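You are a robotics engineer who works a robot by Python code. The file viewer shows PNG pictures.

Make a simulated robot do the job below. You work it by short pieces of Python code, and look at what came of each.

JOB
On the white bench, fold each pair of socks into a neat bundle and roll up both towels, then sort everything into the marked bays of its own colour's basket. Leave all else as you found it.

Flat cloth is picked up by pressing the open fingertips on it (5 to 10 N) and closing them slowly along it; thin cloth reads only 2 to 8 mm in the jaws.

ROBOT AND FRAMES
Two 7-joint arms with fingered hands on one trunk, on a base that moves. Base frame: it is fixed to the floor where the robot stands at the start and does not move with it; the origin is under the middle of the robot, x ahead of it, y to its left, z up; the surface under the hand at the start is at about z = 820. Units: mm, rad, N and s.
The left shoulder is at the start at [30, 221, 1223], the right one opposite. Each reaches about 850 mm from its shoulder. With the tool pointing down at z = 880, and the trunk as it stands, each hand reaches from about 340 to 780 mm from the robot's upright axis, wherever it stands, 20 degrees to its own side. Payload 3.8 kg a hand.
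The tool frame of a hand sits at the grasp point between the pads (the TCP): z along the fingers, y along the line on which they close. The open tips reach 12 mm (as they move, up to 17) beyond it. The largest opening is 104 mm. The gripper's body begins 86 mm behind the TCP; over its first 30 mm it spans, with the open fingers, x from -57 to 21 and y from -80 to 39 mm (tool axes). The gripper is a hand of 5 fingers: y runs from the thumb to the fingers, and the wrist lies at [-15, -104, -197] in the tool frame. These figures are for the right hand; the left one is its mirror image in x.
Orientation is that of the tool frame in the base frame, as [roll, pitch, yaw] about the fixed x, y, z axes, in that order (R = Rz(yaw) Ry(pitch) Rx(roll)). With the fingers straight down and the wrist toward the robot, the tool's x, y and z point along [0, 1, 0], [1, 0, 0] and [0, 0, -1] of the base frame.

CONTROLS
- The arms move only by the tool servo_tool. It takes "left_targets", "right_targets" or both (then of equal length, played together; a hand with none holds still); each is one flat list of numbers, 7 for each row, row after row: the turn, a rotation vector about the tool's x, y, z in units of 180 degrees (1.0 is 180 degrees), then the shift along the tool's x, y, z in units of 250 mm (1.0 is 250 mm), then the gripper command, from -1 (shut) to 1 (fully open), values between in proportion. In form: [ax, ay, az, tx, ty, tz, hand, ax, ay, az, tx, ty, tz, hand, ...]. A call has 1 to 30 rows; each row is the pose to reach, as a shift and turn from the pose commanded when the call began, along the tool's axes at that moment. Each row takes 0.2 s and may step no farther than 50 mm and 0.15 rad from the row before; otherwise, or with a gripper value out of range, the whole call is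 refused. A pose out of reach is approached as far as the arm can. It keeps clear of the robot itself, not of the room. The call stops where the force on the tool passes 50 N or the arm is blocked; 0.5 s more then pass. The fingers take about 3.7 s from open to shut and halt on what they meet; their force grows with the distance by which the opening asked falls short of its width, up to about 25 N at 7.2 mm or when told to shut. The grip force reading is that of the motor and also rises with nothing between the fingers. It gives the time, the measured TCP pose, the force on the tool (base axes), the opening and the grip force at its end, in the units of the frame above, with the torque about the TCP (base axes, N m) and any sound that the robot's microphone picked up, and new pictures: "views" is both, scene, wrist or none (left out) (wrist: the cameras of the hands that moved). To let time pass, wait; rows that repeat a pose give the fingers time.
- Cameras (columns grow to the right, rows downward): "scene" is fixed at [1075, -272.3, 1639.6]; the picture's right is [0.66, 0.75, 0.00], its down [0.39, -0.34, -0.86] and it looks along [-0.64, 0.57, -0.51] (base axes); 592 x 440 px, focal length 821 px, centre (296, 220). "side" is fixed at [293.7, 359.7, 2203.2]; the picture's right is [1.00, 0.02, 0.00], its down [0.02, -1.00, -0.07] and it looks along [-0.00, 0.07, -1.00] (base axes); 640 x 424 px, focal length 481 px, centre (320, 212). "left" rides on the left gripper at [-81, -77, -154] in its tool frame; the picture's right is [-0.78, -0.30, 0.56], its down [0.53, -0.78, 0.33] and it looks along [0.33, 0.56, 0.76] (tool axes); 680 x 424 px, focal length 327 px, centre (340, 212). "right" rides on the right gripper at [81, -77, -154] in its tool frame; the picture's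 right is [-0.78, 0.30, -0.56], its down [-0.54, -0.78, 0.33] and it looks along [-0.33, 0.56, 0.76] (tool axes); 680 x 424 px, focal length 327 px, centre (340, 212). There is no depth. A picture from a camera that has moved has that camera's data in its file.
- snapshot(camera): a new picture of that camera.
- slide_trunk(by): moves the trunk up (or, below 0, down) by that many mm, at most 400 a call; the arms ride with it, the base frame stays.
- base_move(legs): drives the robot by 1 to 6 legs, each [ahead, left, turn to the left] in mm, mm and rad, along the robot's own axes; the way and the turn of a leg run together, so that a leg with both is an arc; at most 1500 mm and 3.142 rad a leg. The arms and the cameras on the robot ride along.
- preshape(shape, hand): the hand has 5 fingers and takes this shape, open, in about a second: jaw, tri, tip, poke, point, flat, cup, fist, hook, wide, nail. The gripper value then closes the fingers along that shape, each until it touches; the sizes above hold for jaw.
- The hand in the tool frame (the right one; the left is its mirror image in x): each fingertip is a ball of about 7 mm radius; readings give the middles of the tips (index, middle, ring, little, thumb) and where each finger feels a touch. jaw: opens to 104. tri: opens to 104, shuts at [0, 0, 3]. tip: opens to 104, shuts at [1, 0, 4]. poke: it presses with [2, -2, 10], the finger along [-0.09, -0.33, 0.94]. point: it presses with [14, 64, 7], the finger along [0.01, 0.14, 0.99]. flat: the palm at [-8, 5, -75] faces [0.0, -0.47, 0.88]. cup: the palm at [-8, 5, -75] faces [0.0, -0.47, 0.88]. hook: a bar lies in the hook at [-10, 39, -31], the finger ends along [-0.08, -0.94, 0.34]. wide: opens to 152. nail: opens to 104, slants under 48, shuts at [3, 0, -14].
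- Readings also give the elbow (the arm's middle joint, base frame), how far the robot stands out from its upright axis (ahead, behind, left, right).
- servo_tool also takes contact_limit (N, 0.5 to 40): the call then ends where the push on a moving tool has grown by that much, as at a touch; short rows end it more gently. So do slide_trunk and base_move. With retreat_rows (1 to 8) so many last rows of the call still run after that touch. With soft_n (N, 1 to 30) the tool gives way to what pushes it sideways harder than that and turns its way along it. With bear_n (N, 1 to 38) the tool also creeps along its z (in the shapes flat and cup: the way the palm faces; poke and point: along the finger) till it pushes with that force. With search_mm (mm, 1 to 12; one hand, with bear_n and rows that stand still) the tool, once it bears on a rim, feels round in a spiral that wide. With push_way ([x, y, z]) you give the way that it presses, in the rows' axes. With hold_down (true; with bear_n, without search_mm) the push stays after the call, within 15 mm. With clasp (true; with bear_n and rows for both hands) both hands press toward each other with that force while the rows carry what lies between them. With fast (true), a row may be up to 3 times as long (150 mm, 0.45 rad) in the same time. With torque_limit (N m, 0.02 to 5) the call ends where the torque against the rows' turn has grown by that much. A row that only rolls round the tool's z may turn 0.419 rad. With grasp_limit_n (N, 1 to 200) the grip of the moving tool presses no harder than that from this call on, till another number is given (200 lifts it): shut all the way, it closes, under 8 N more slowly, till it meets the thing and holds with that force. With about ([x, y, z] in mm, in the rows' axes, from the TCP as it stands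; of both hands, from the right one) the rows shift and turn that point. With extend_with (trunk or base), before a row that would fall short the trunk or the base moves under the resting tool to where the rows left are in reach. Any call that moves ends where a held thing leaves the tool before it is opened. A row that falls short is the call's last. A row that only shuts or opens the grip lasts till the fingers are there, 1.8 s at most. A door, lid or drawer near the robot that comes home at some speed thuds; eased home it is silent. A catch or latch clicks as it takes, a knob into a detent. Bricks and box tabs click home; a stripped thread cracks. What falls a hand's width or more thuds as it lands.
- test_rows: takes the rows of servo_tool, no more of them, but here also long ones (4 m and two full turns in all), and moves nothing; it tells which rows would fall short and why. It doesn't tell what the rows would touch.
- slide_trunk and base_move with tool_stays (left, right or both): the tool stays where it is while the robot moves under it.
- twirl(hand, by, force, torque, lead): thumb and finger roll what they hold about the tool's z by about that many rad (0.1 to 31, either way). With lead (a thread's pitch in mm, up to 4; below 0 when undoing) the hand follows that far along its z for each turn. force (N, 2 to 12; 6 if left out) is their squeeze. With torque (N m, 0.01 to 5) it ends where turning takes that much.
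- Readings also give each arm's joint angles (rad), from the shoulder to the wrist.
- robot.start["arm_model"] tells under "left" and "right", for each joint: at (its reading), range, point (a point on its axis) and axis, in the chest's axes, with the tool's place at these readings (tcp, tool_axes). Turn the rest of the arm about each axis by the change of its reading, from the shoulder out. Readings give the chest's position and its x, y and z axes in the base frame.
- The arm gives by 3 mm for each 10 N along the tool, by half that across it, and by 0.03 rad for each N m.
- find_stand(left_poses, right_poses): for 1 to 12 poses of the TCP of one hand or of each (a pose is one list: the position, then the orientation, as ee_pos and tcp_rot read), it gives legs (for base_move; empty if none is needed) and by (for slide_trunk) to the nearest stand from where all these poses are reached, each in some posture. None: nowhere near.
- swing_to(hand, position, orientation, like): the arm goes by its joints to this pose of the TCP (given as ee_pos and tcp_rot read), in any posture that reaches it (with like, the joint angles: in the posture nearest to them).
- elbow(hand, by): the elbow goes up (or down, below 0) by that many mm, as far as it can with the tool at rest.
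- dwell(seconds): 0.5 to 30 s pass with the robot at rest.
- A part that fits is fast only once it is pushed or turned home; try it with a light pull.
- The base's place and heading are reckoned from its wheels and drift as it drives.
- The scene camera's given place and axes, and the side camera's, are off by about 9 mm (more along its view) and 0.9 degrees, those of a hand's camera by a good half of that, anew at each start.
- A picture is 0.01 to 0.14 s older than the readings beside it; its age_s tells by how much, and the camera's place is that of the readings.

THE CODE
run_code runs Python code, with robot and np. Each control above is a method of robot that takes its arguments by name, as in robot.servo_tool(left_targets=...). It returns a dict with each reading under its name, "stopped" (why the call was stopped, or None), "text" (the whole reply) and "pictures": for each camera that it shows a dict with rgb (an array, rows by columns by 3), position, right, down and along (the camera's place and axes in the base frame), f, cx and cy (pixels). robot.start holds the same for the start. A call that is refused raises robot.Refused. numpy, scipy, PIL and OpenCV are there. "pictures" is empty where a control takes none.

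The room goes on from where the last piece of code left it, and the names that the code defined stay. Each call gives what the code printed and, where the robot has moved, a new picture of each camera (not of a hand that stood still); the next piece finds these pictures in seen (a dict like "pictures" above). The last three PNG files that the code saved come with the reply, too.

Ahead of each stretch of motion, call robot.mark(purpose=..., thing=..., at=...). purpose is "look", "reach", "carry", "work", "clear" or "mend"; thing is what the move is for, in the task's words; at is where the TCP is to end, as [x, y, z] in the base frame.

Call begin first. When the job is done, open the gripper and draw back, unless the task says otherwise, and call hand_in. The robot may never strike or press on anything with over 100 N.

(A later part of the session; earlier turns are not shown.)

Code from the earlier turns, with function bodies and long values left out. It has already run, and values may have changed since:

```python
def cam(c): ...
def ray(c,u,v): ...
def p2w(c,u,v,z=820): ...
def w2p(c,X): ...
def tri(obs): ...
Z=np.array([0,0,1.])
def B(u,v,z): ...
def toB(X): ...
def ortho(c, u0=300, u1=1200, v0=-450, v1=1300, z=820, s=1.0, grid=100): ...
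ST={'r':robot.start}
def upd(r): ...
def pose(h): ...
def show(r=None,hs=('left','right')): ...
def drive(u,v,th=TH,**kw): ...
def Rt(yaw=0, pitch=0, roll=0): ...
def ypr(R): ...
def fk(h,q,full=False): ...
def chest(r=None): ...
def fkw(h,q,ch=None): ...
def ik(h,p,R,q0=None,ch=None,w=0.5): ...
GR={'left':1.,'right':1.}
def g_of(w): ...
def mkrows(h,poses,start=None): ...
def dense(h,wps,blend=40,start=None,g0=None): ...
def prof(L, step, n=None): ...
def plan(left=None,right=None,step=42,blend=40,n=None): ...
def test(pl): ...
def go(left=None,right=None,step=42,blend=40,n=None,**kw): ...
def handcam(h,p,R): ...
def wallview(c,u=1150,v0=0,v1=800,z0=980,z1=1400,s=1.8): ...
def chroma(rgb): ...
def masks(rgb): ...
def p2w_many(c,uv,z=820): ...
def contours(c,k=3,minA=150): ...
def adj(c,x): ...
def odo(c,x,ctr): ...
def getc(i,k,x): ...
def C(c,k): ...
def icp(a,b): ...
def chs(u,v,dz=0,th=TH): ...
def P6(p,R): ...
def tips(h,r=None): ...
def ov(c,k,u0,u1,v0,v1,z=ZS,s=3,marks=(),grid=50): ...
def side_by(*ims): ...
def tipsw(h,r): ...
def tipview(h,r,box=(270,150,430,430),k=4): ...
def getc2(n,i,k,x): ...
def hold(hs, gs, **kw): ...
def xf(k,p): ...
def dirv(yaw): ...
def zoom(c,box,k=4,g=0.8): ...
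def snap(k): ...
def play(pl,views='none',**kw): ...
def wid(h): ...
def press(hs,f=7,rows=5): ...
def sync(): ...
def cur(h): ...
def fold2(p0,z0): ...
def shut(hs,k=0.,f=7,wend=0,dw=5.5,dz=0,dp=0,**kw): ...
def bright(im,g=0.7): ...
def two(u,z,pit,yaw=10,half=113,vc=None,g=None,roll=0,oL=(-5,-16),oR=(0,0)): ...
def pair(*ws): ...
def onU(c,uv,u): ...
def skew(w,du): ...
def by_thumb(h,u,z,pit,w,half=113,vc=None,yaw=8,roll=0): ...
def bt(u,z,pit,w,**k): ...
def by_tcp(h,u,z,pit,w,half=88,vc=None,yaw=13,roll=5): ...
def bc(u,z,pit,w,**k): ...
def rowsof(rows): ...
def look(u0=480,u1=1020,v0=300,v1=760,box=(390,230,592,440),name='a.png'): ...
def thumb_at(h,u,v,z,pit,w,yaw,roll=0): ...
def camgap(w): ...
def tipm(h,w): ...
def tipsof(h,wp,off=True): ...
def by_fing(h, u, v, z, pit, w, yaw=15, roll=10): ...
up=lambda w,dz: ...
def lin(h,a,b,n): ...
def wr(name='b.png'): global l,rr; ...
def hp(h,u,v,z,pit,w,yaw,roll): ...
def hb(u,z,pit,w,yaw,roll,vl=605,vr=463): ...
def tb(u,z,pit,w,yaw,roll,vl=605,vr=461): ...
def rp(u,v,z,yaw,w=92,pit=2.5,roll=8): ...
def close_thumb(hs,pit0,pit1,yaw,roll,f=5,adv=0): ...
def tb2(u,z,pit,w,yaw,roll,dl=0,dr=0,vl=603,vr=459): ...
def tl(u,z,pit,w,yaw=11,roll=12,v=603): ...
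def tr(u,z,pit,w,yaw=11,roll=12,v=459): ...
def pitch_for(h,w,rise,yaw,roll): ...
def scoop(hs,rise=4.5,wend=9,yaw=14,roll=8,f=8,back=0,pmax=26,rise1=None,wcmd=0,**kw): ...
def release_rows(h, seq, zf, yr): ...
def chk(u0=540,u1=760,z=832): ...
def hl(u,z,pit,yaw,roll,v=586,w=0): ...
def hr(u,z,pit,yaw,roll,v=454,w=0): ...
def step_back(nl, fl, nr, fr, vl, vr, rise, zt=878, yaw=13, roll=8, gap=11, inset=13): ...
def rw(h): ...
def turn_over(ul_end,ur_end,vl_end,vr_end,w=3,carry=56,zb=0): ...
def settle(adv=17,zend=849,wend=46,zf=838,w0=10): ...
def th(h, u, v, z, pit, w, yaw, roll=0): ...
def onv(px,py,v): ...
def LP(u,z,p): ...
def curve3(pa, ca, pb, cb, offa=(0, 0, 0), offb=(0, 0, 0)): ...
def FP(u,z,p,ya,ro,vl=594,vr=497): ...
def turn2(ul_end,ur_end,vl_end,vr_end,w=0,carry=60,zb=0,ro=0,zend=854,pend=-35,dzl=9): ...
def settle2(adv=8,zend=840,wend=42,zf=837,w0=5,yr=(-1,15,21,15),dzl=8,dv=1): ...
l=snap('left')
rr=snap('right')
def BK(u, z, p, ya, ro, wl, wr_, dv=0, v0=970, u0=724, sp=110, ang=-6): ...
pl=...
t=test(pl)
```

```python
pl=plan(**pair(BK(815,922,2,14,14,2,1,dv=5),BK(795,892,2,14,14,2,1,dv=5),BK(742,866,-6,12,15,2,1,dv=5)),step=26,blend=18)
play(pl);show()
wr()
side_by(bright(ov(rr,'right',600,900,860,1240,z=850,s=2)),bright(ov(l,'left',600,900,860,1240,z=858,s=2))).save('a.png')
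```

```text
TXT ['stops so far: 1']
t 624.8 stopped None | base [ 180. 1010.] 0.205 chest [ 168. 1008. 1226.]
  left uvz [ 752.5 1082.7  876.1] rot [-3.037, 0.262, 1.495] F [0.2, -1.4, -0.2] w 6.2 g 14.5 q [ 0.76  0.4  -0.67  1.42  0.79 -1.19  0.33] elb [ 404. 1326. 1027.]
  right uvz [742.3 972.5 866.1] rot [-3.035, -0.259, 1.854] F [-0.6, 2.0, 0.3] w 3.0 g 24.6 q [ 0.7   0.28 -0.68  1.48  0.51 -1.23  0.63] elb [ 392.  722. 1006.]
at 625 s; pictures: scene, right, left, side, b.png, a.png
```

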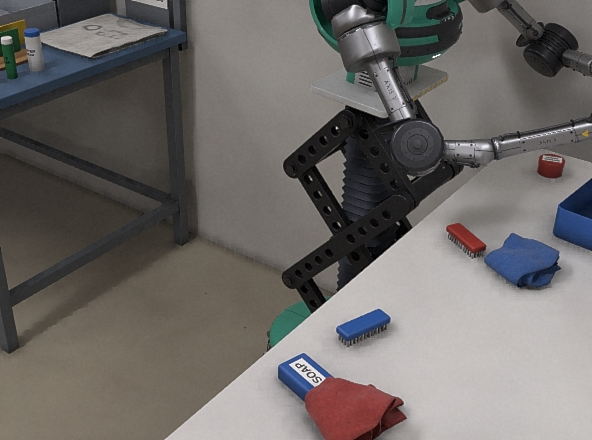

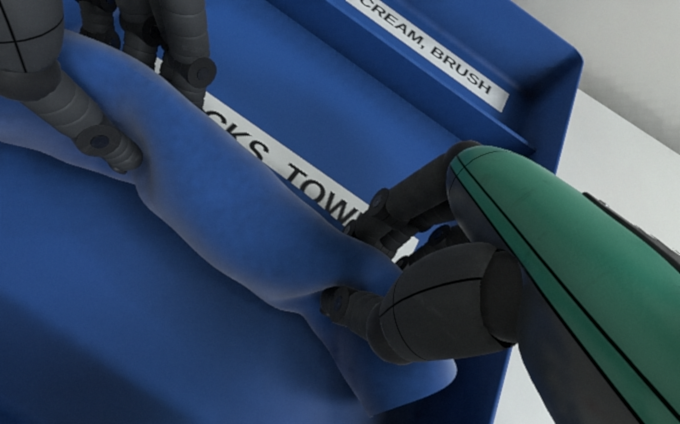

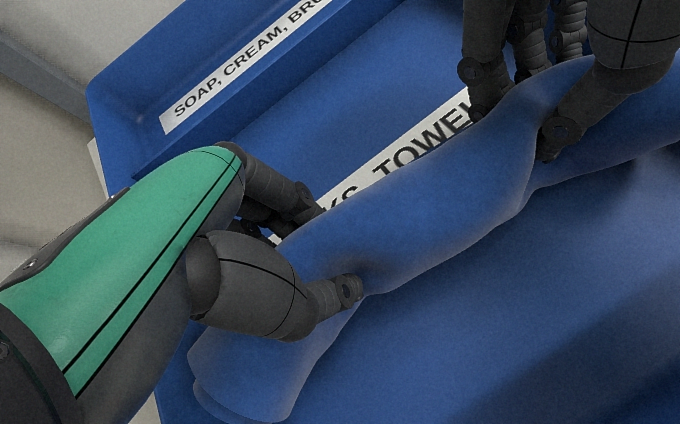

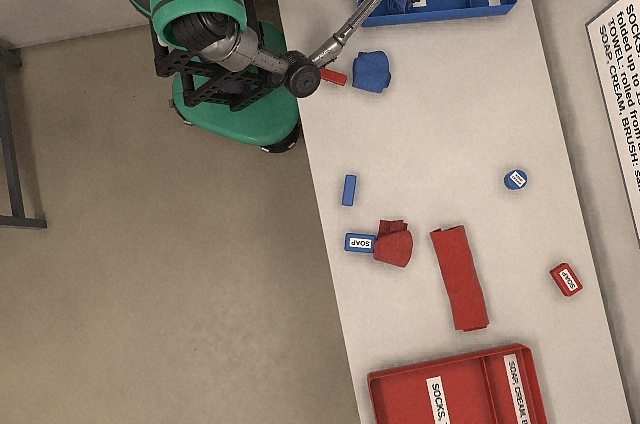

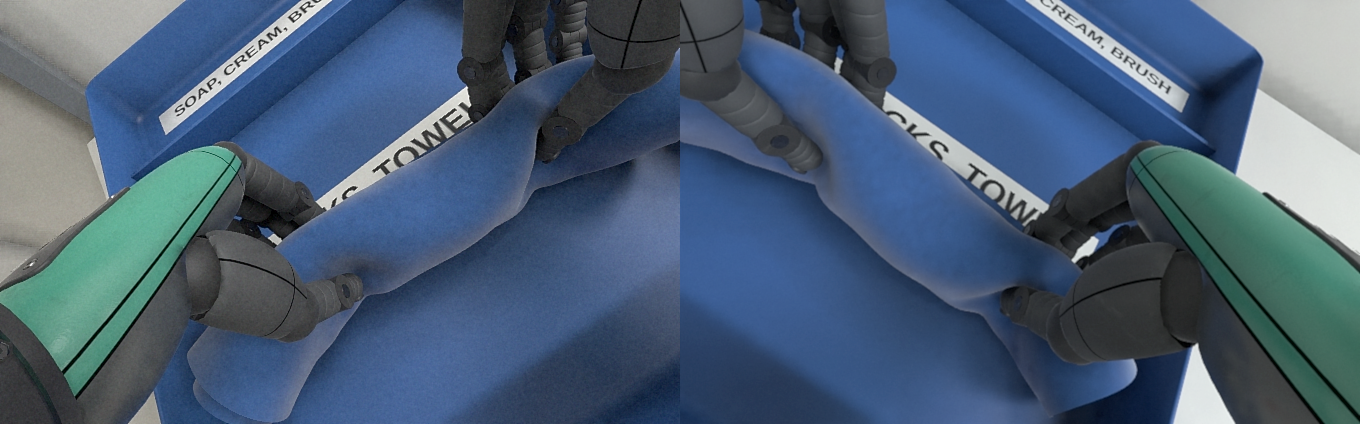

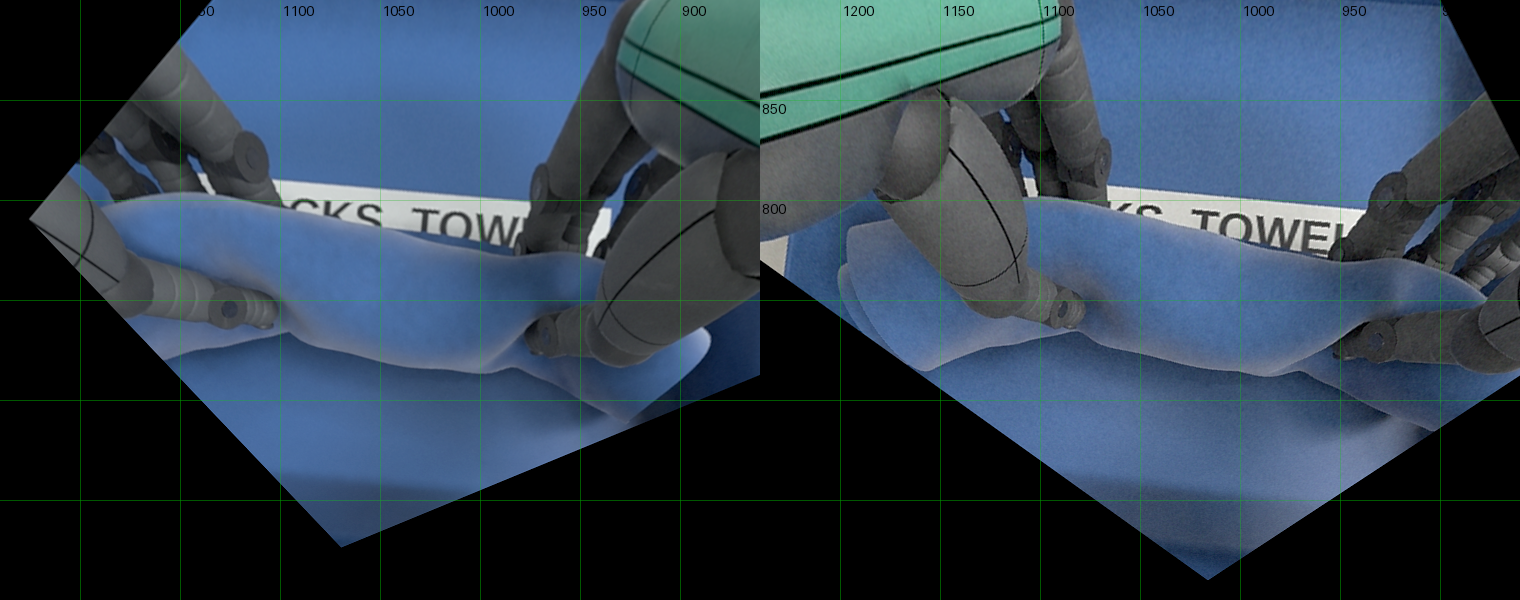

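```python
pl=plan(**pair(BK(706,853,-9,12,15,2,1,dv=4)),n=4)
ws=[8,14,20,26,31,37,42,48,53,59,64]
rows=[BK(706+3*i/10,853-3*i/10,-9+8*i/10,12,15,w,w,dv=4) for i,w in enumerate(ws)]
P={h:pl[h]+rowsof(rows)[h] for h in pl}
print([camgap(x)[1] for x in zip(P['left'],P['right'])]);print(tipsof('right',P['right'][-1],False))
t=test(P)
if 'every row' in t['text']:
    play(P);show()
wr()
side_by(bright(ov(rr,'right',600,900,860,1240,z=845,s=2)),bright(ov(l,'left',600,900,860,1240,z=853,s=2))).save('a.png')
```

```text
[np.float64(59.0), np.float64(58.0), np.float64(56.0), np.float64(56.0), np.float64(56.0), np.float64(57.0), np.float64(58.0), np.float64(59.0), np.float64(60.0), np.float64(61.0), np.float64(62.0), np.float64(63.0), np.float64(64.0), np.float64(65.0), np.float64(66.0)]
[[747.4 986.3 847.6]
 [749.  970.1 842.6]
 [751.7 953.4 842.2]
 [752.8 934.7 854.1]
 [669.1 972.  848.4]]
TEST 15 rows: every row is in reach
left fingertips at the last pose, as now bent (base frame): [[491.0, 1204.0, 855.0], [491.0, 1221.0, 851.0], [488.0, 1238.0, 851.0], [490.0, 1255.0, 860.0], [466.0, 1210.0, 857.0]]
right fingertips at the last pose, as now bent (base frame): [[499.0, 1112.0, 847.0], [503.0, 1097.0, 844.0], [503.0, 1078.0, 843.0], [508.0, 1062.0, 851.0], [477.0, 1101.0, 848.0]]
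TXT ['stops so far: 1']
t 628.8 stopped None | base [ 180. 1010.] 0.205 chest [ 167. 1008. 1226.]
  left uvz [ 719.6 1085.7  858.6] rot [-3.121, 0.262, 1.471] F [0.0, 0.0, 0.2] w 63.7 g 0.1 q [ 0.61  0.49 -0.65  1.61  0.73 -1.09  0.38] elb [ 366. 1350. 1007.]
  right uvz [708.3 975.3 850.9] rot [-3.12, -0.262, 1.876] F [-0.2, 0.5, 0.0] w 61.6 g 0.1 q [ 0.56  0.36 -0.71  1.66  0.41 -1.16  0.72] elb [358. 701. 988.]
at 629 s; pictures: scene, right, left, side, b.png, a.png
```

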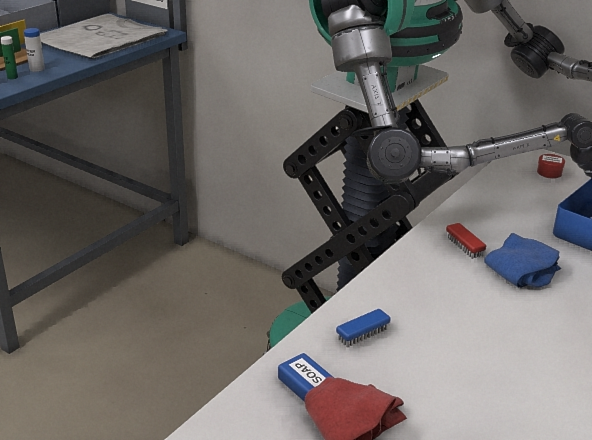

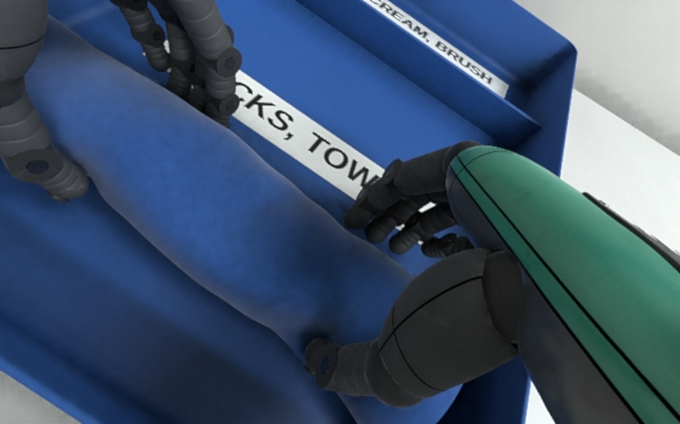

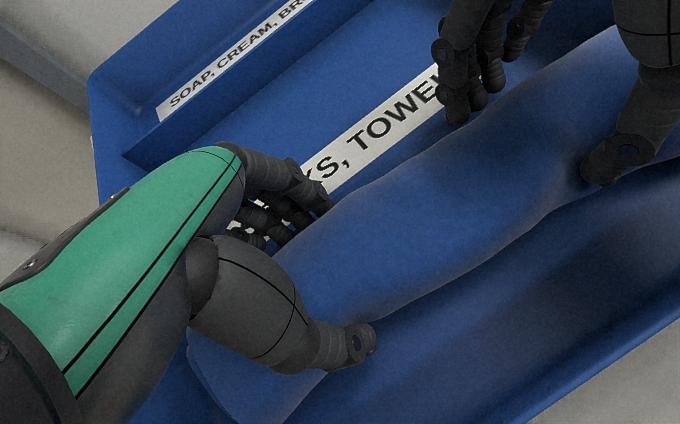

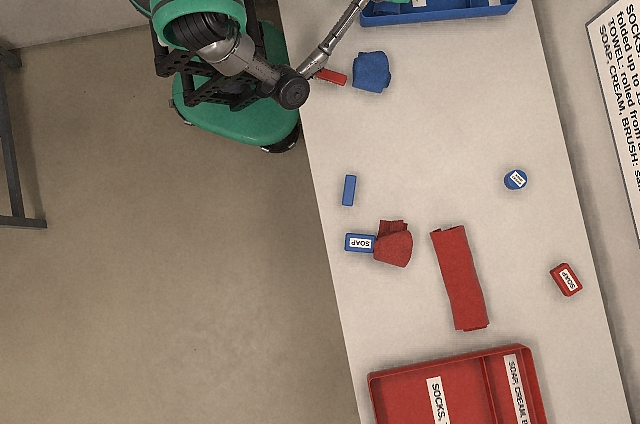

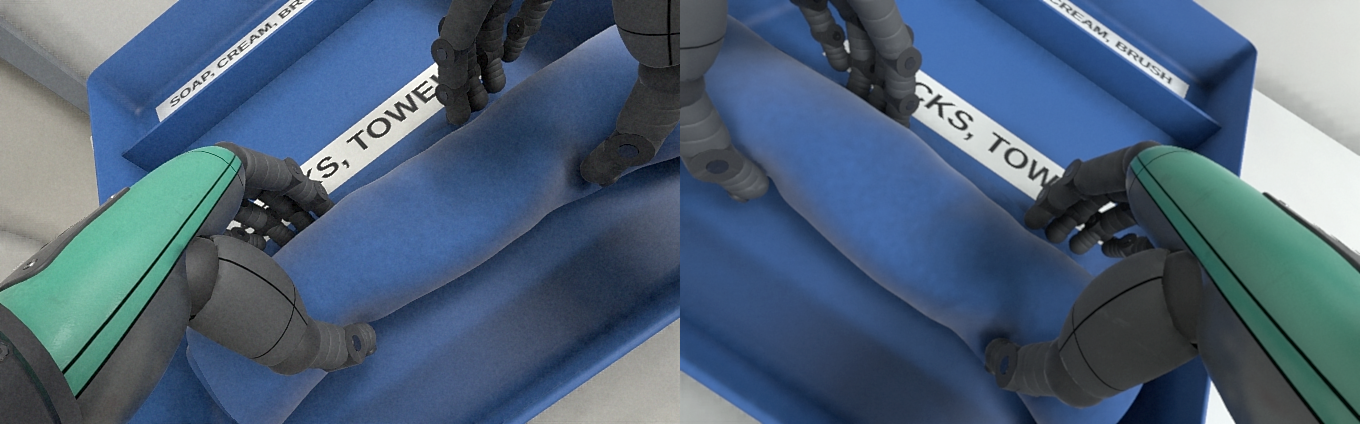

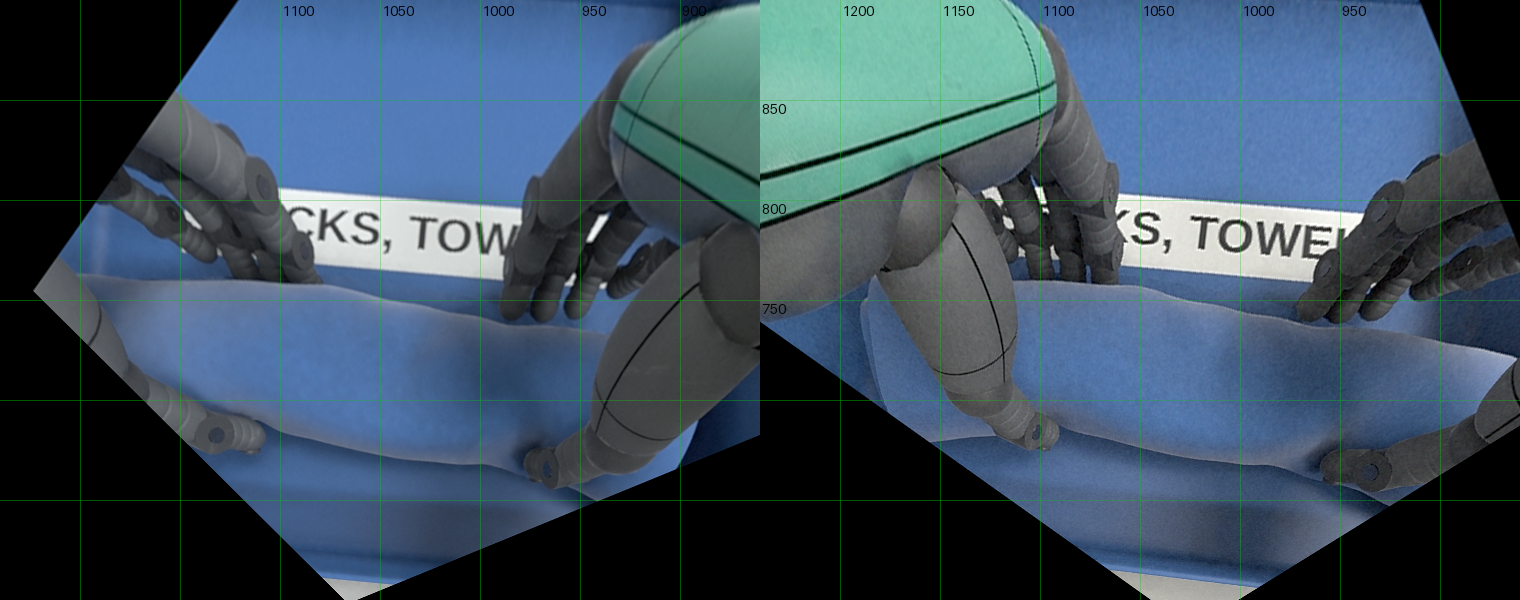

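```python
robot.mark(purpose='clear',thing='blue towel roll',at=B(705,975,965).tolist())
sync()
WL=[hl(719,885,0,17,14,1086,74),hl(722,960,2,15,10,1092,80),hl(735,1010,5,14,8,1100,80)]
WR=[hr(704,876,0,7,14,975,74),hr(700,950,2,6,10,972,84),hr(670,990,4,4,4,900,100)]
pl=plan(left=WL,right=WR,step=32,blend=20);print([camgap(x)[1] for x in zip(pl['left'],pl['right'])]);t=test(pl)
if 'every row' in t['text']:
    play(pl);show()
wr()
side_by(bright(ov(snap('side'),'side',430,760,640,920,z=845,s=2.6)),zoom(snap('scene'),(430,190,592,310),5)).save('a.png')
side_by(bright(ov(rr,'right',580,900,860,1240,z=845,s=2)),bright(ov(l,'left',580,900,860,1240,z=853,s=2))).save('c.png')
```

```text
[np.float64(64.0), np.float64(58.0), np.float64(52.0), np.float64(55.0), np.float64(72.0), np.float64(92.0), np.float64(101.0)]
TEST 7 rows: every row is in reach
left fingertips at the last pose, as now bent (base frame): [[530.0, 1221.0, 1011.0], [530.0, 1238.0, 1008.0], [531.0, 1255.0, 1010.0], [532.0, 1271.0, 1020.0], [452.0, 1230.0, 1004.0]]
right fingertips at the last pose, as now bent (base frame): [[503.0, 1037.0, 989.0], [509.0, 1021.0, 987.0], [513.0, 1004.0, 990.0], [518.0, 990.0, 1001.0], [430.0, 1009.0, 984.0]]
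TXT ['stops so far: 1']
t 630.7 stopped None | base [ 180. 1010.] 0.205 chest [ 167. 1008. 1226.]
  left uvz [ 736.1 1099.7 1010.8] rot [3.057, 0.141, 1.526] F [-0.1, -0.1, 0.0] w 81.2 g 0.0 q [ 0.81  0.52 -0.61  1.83  0.67 -1.39  0.53] elb [ 404. 1359. 1048.]
  right uvz [670.4 899.6 989.5] rot [3.066, -0.071, 1.855] F [0.4, -0.1, -0.5] w 95.0 g 0.1 q [ 0.63  0.56 -0.6   2.11  0.43 -1.56  0.74] elb [ 362.  646. 1020.]
at 631 s; pictures: scene, right, left, side, b.png, a.png, c.png
```

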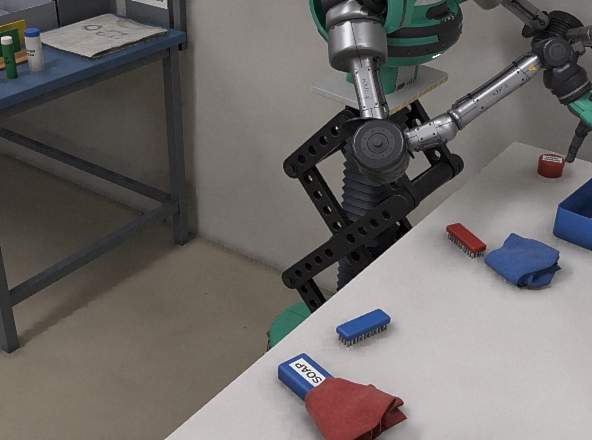

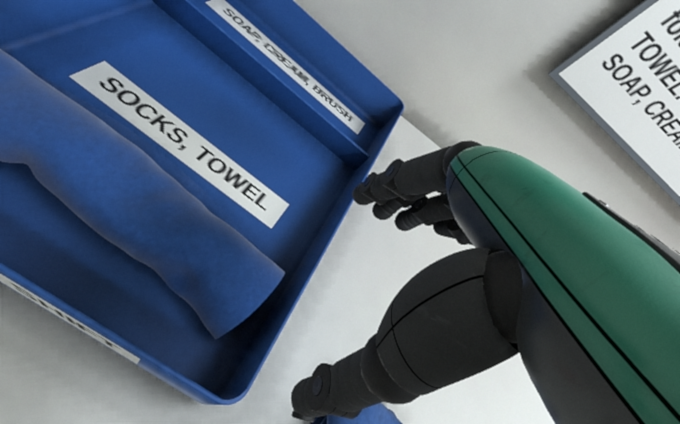

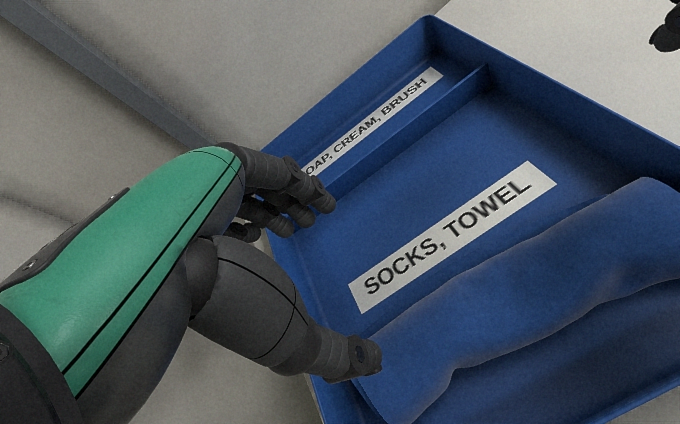

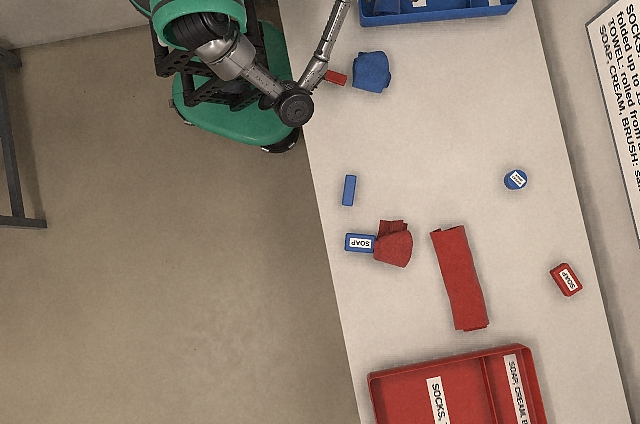

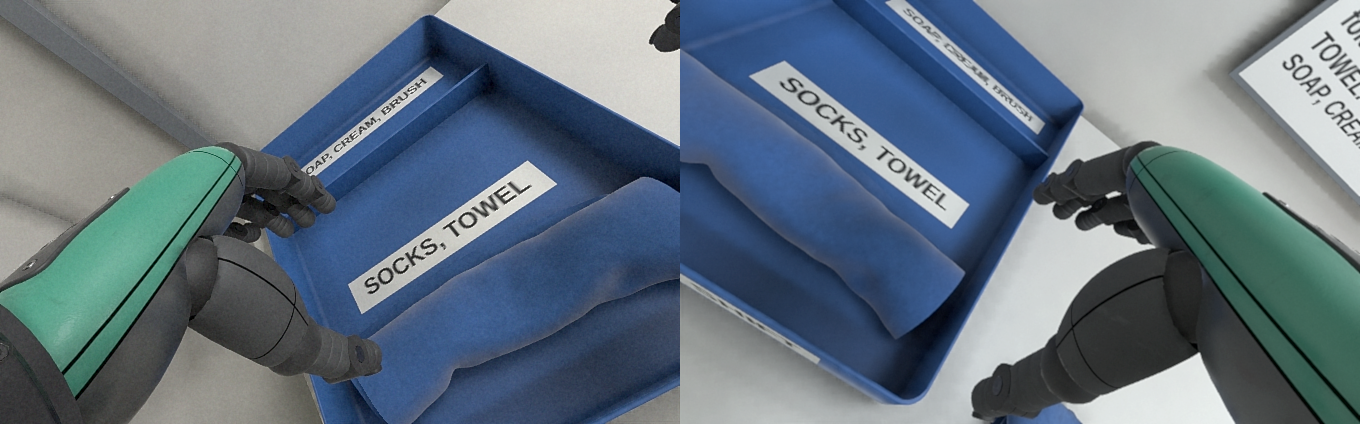

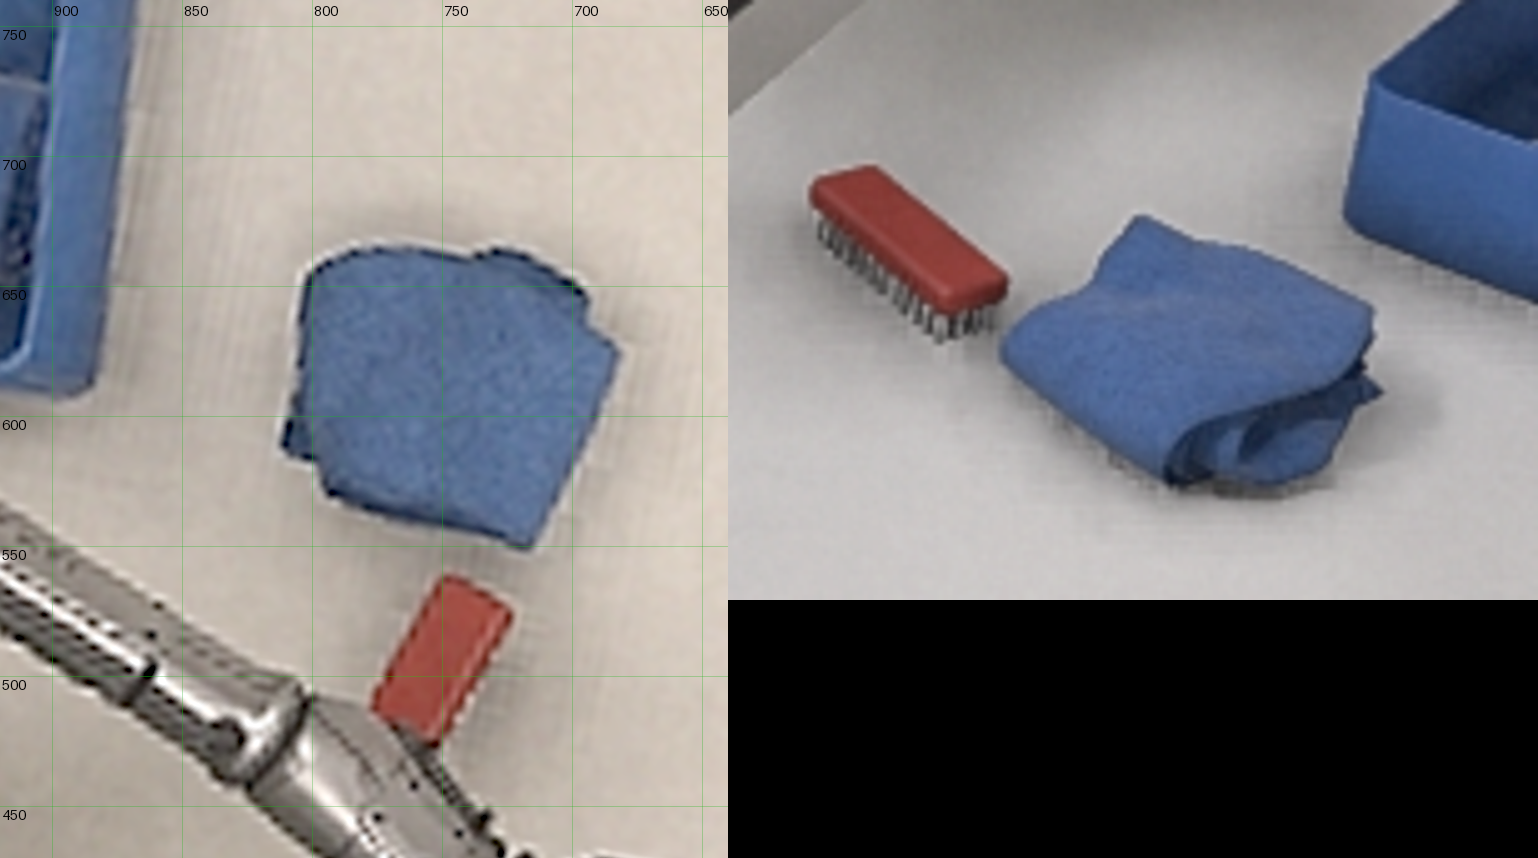

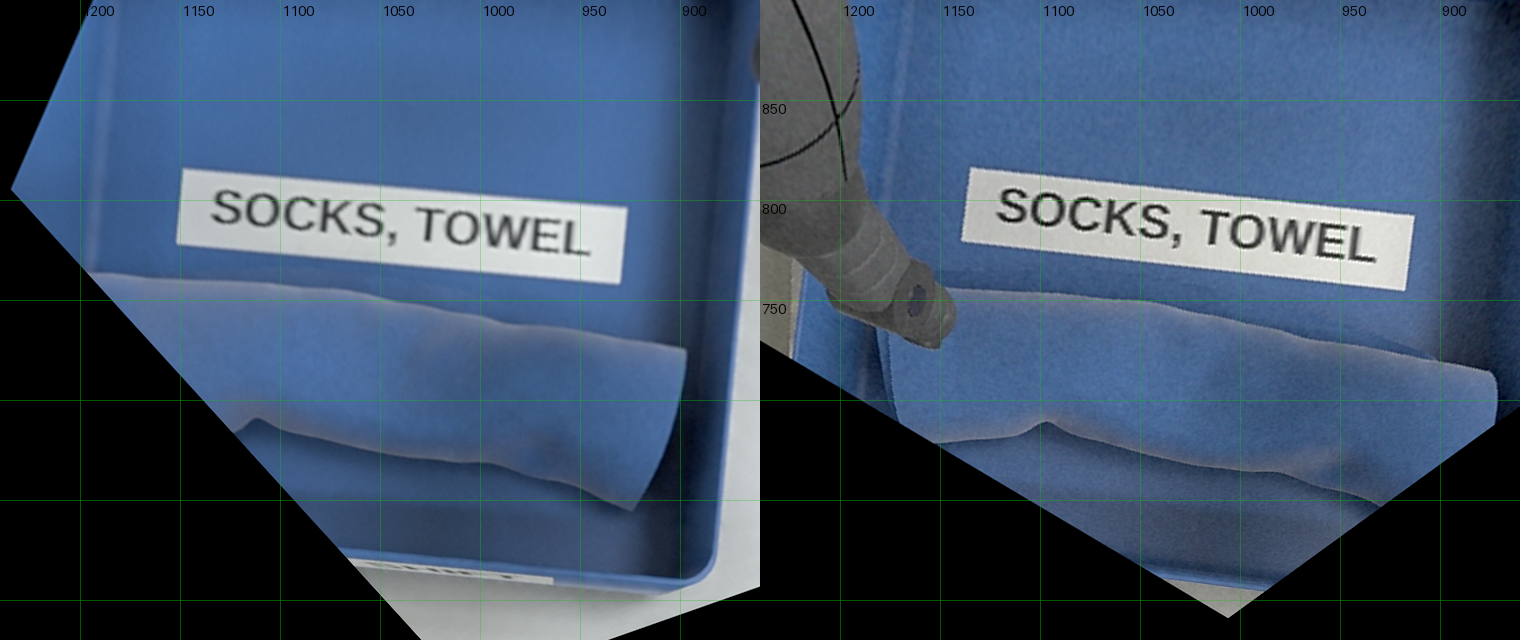

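```python
robot.mark(purpose='reach',thing='blue sock bundle',at=B(611,759,833).tolist())
r=upd(robot.preshape(shape='wide',hand='right'));print(r['right_grip_width'],r['right_fingertips'])
WM={'left':104.,'right':152.};GR['right']=1.0
def gw(h,w): return float(np.clip(w/WM[h]*2-1,-1,1))
def P_(h,u,v,z,yaw,pit,roll,w): return (B(u,v,z),Rt(yaw,pit,roll),gw(h,w))   # yaw, roll + = to the left
sync()
pl=plan(right=[P_('right',630,800,965,-5,2,0,122),P_('right',611,759,905,-12,0,0,120)],step=36,blend=25);t=test(pl)
if 'every row' in t['text']:
    play(pl);show(hs=('right',));print(np.round(tips('right')),ST['r']['right_fingertips'])
wr()
bright(ov(rr,'right',480,720,660,900,z=838,s=3.5,grid=20)).save('a.png')
```

```text
150.4 [[6.0, 82.6, -13.9], [-10.9, 82.1, -12.6], [-28.7, 82.1, -15.2], [-44.9, 73.9, -33.7], [1.6, -83.4, -13.6]]
TEST 7 rows: every row is in reach
right fingertips at the last pose, as now bent (base frame): [[521.0, 876.0, 918.0], [521.0, 859.0, 918.0], [521.0, 842.0, 920.0], [513.0, 825.0, 939.0], [355.0, 872.0, 919.0]]
TXT ['stops so far: 1']
t 633.7 stopped None | base [ 180. 1010.] 0.205 chest [ 168. 1008. 1225.]
  right uvz [610.2 758.7 905.3] rot [-3.137, 0.002, 1.574] F [0.0, 0.3, 0.1] w 121.0 g 0.1 q [ 0.18  0.9  -0.36  2.25  0.4  -1.44  0.92] elb [ 253.  565. 1038.]
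[[676. 751. 907.]
 [673. 735. 905.]
 [672. 718. 911.]
 [665. 703. 929.]
 [545. 772. 908.]] [[5.5, 66.0, -2.5], [-10.5, 66.9, -0.1], [-27.2, 68.9, -5.5], [-43.5, 65.0, -24.4], [-0.4, -67.0, -2.4]]
at 634 s; pictures: scene, right, side, b.png, a.png
```

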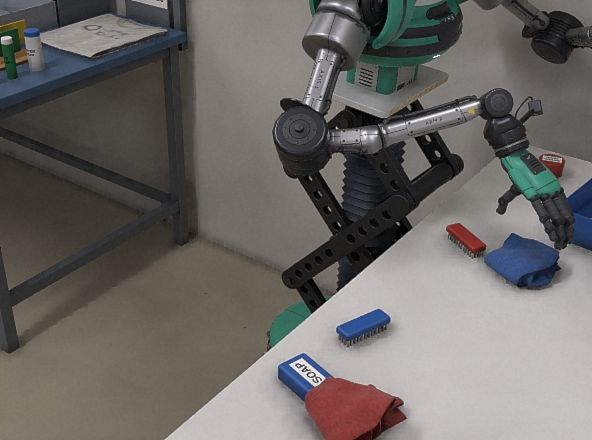

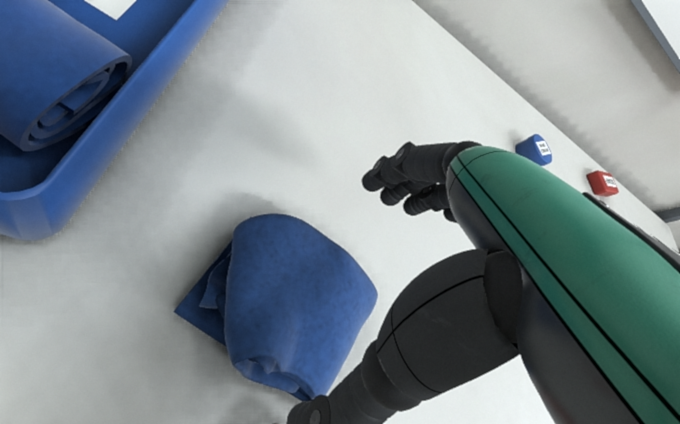

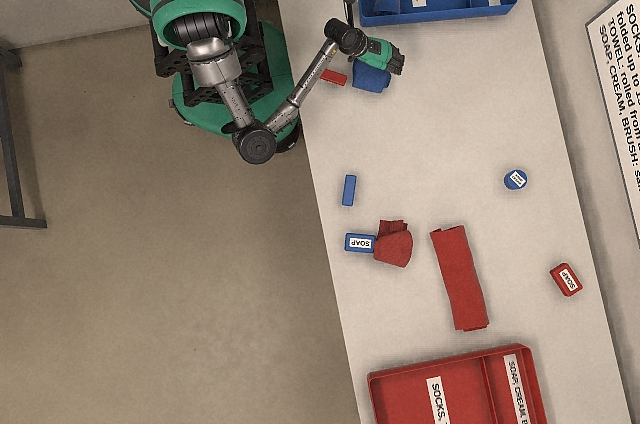

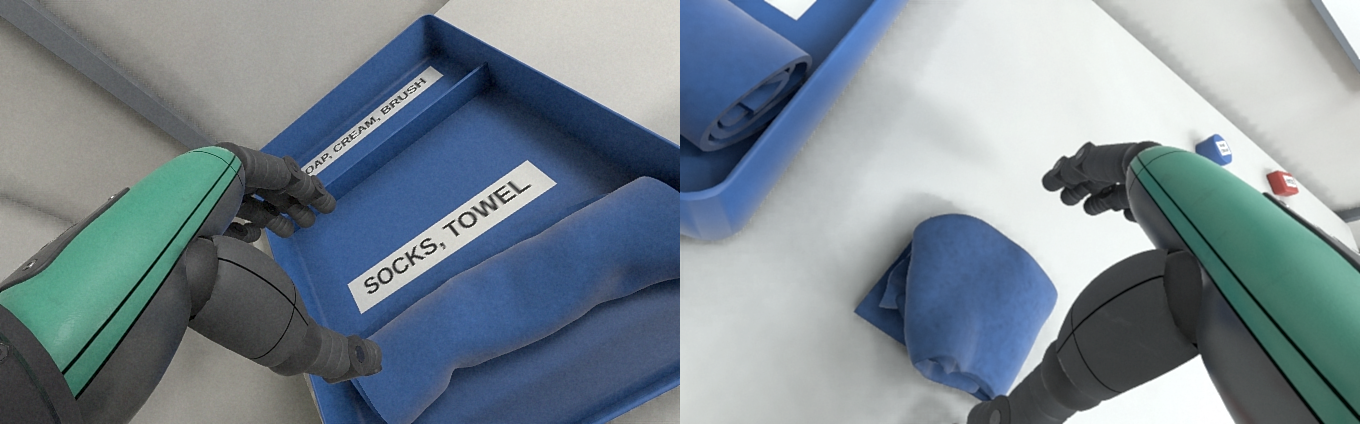

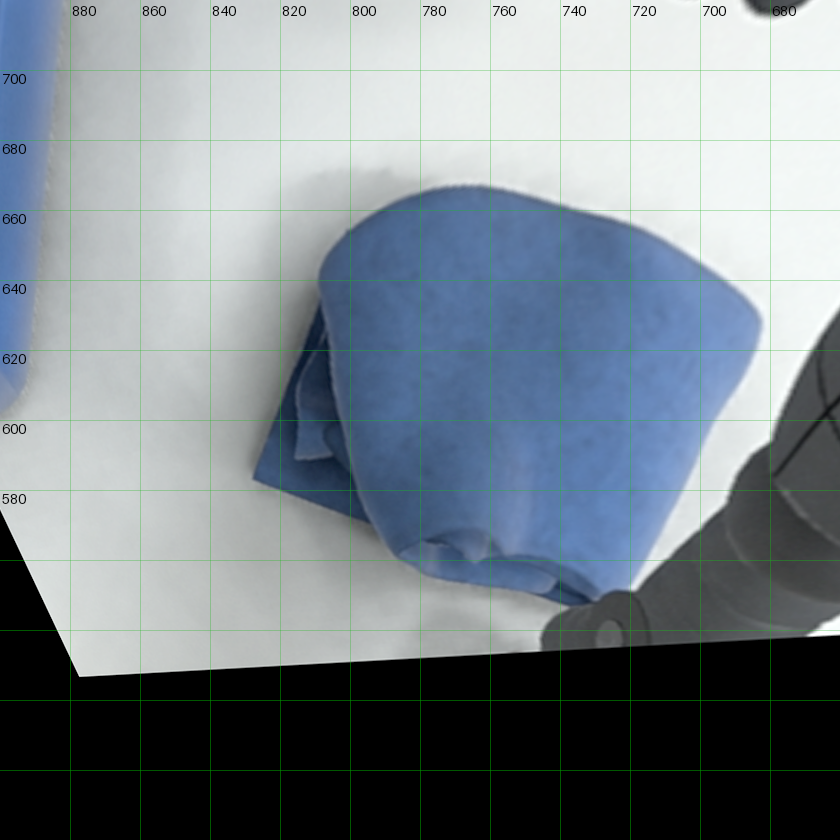

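```python
pl=plan(right=[P_('right',612,760,850,-15,0,0,120),P_('right',612,760,829,-15,0,0,120)],step=26,blend=8)
play(pl);press(('right',),f=5,rows=2);show(hs=('right',));print(np.round(tips('right')))
r1=snap('right')
p0,R_=cur('right')
ws=np.arange(112,40,-8)
pl={'right':[(p0+Z*min(5.5,(120-w)*0.14),R_,gw('right',w)) for w in list(ws)+[42,42]]}
play(pl,bear_n=6);show(hs=('right',));print(np.round(tips('right')))
rr=snap('right');side_by(zoom(r1,(100,120,520,424),2,0.7),zoom(rr,(100,120,520,424),2,0.7)).save('b.png')
zoom(snap('scene'),(430,170,592,310),5).save('a.png')
```

```text
TXT ['stops so far: 1']
TXT ['stops so far: 1']
TXT ['stops so far: 1']
t 636.4 stopped None | base [ 180. 1010.] 0.205 chest [ 167. 1009. 1226.]
  right uvz [613.1 760.3 822.6] rot [3.127, 0.002, 1.517] F [-0.8, 0.0, 3.9] w 121.4 g 0.1 q [ 0.1   0.81 -0.46  2.09  0.18 -1.27  1.  ] elb [ 237.  584. 1013.]
[[678. 748. 826.]
 [675. 733. 824.]
 [672. 716. 829.]
 [664. 702. 848.]
 [547. 778. 825.]]
TXT ['stops so far: 1']
t 641.3 stopped None | base [ 180. 1010.] 0.205 chest [ 168. 1009. 1226.]
  right uvz [613.4 759.8 828.2] rot [3.133, 0.0, 1.517] F [1.0, -1.3, 7.6] w 23.9 g 2.0 q [ 0.1   0.82 -0.45  2.1   0.2  -1.29  0.99] elb [ 238.  583. 1014.]
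[[631. 762. 825.]
 [626. 745. 825.]
 [619. 731. 827.]
 [616. 715. 840.]
 [599. 765. 827.]]
at 642 s; pictures: scene, right, side, b.png, a.png
```

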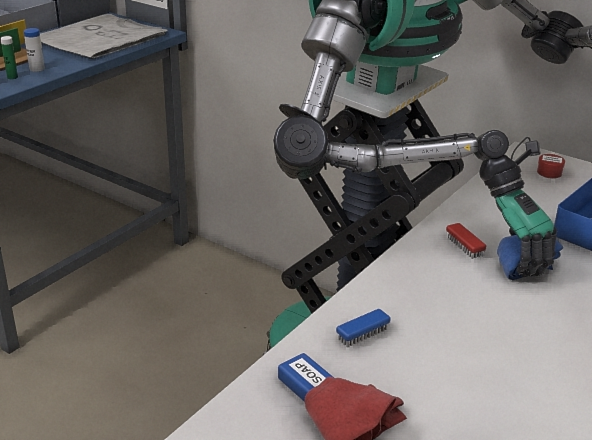

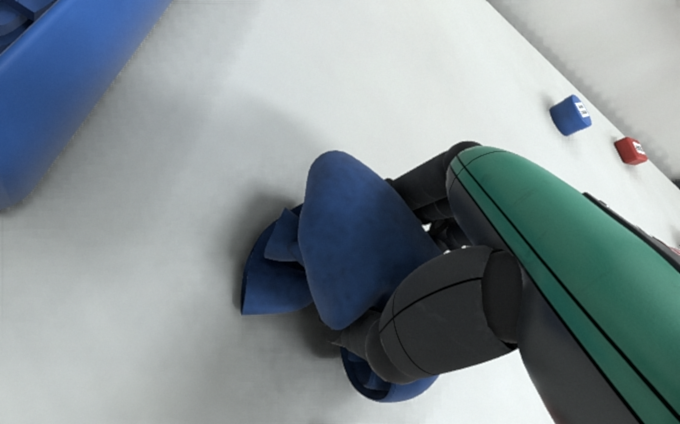

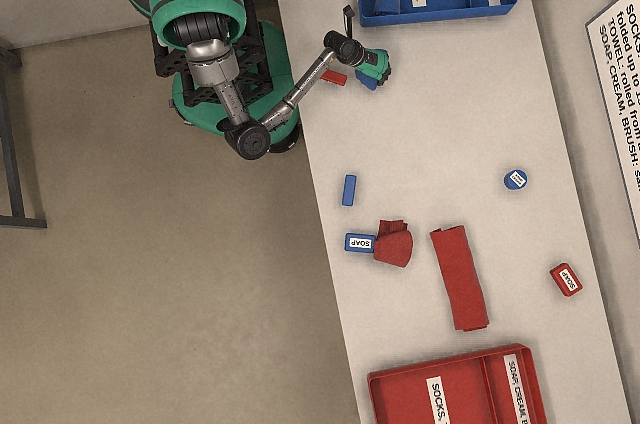

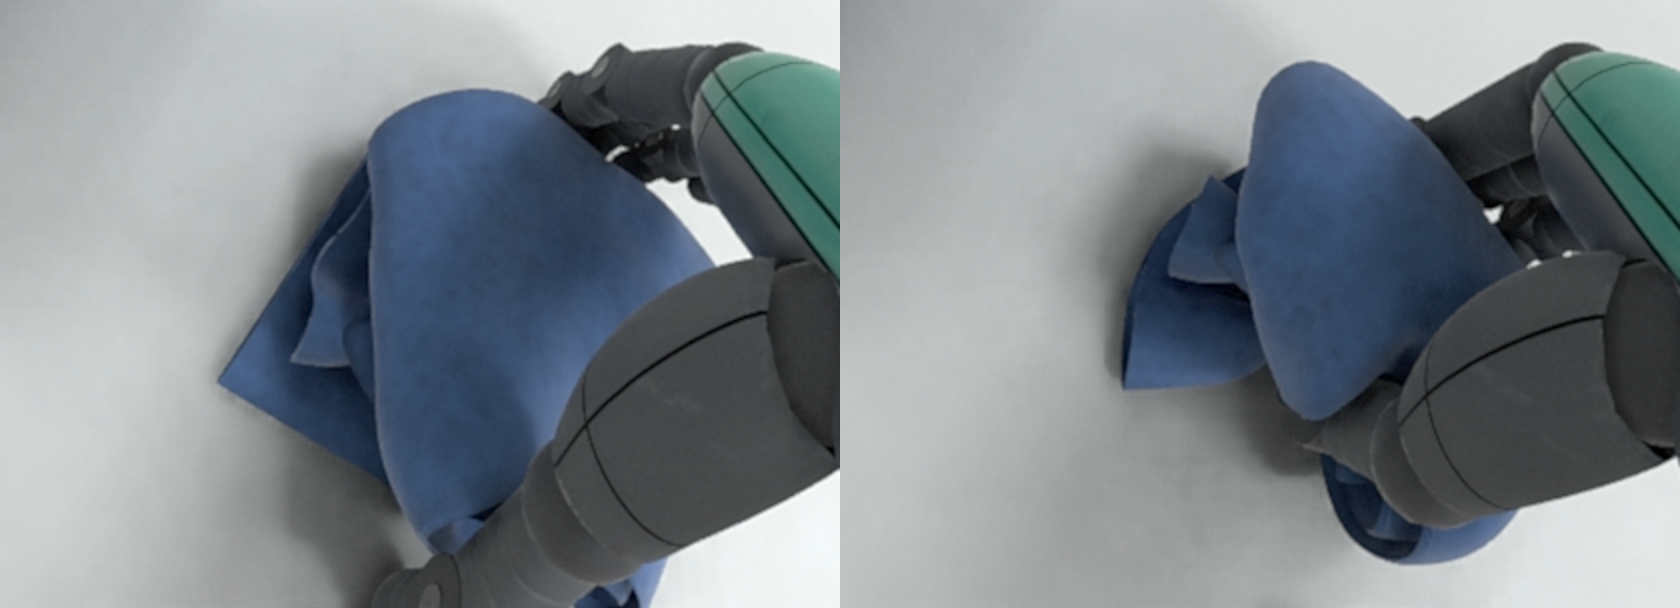

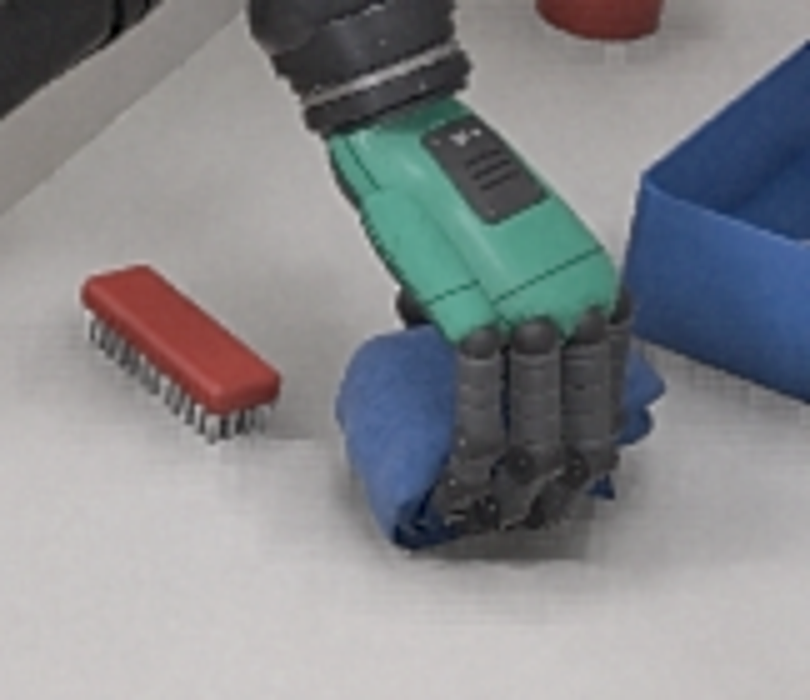

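```python
show()
print(tips('right'))
print(ST['r']['text'])
from PIL import Image
for k in ['right','scene','side']:
    p=snap(k)
    Image.fromarray(p['rgb']).save(f'{k}.png')
import inspect
```

```text
t 641.3 stopped None | base [ 180. 1010.] 0.205 chest [ 168. 1009. 1226.]
  left uvz [ 735.7 1099.8 1010.3] rot [3.057, 0.143, 1.526] F [-0.1, -0.1, 0.0] w 81.2 g 0.0 q [ 0.81  0.52 -0.61  1.83  0.67 -1.39  0.53] elb [ 404. 1360. 1047.]
  right uvz [613.4 759.8 828.2] rot [3.133, 0.0, 1.517] F [1.0, -1.3, 7.6] w 23.9 g 2.0 q [ 0.1   0.82 -0.45  2.1   0.2  -1.29  0.99] elb [ 238.  583. 1014.]
[[630.55322134 761.6108047  825.33845077]
 [625.84145482 744.54917361 825.33759152]
 [618.73485949 731.34544414 827.40829933]
 [616.15279096 714.53726752 840.22501189]
 [598.50717834 764.98339568 827.16513022]]
clock: 641.3
left_ee_pos: [490.3, 1229.0, 1010.3]
left_tcp_rot: [3.057, 0.143, 1.526]
left_force: [-0.1, -0.1, 0.0]
left_mean force: [-0.24, -0.07, 0.13]
left_wrist_torque: [0.0, -0.01, 0.02]
left_grip_width: 81.2
left_grasp_force: 0.0
left_shape: jaw
left_fingertips: [[-5.9, 47.0, 4.8], [10.5, 46.5, 4.3], [26.9, 47.0, 1.0], [42.1, 48.4, -14.5], [-0.3, -47.8, 2.6]]
left_joint angles: [0.812, 0.524, -0.607, 1.829, 0.668, -1.389, 0.532]
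left_elbow: [112.0, 1414.0, 1047.1]
right_ee_pos: [441.5, 871.0, 828.2]
right_tcp_rot: [3.133, 0.0, 1.517]
right_force: [1.0, -1.3, 7.6]
right_mean force: [0.21, -0.14, 5.34]
right_wrist_torque: [0.06, -0.08, -0.02]
right_grip_width: 23.9
right_grasp_force: 2.0
right_shape: wide
right_fingertips: [[6.2, 16.1, 3.0], [-11.5, 16.0, 3.0], [-26.1, 12.6, 0.9], [-43.0, 14.6, -11.9], [1.1, -15.7, 0.9]]
right_touch: [[10.3, 16.1, 10.9], [-8.6, 13.9, 11.4], -, -, [4.6, -17.9, 10.8]]
right_joint angles: [0.099, 0.815, -0.452, 2.101, 0.199, -1.286, 0.991]
right_elbow: [111.0, 620.0, 1013.9]
right joints allow a turn about the tool's z of: [1.571, -4.014]
trunk travel left (down, up): [-297.0, 159.0]
robot x, y, heading: [-34.6, 1025.4, 0.205]
stands out: [640.0, 360.0, 430.0, 500.0]
chest position: [-46.4, 1021.6, 1225.5]
chest axes: [[0.977, 0.2022, -0.0682], [-0.2027, 0.9792, -0.0002], [0.0668, 0.014, 0.9977]]
stops so far: 1
at 642 s; pictures: right.png, scene.png, side.png
```

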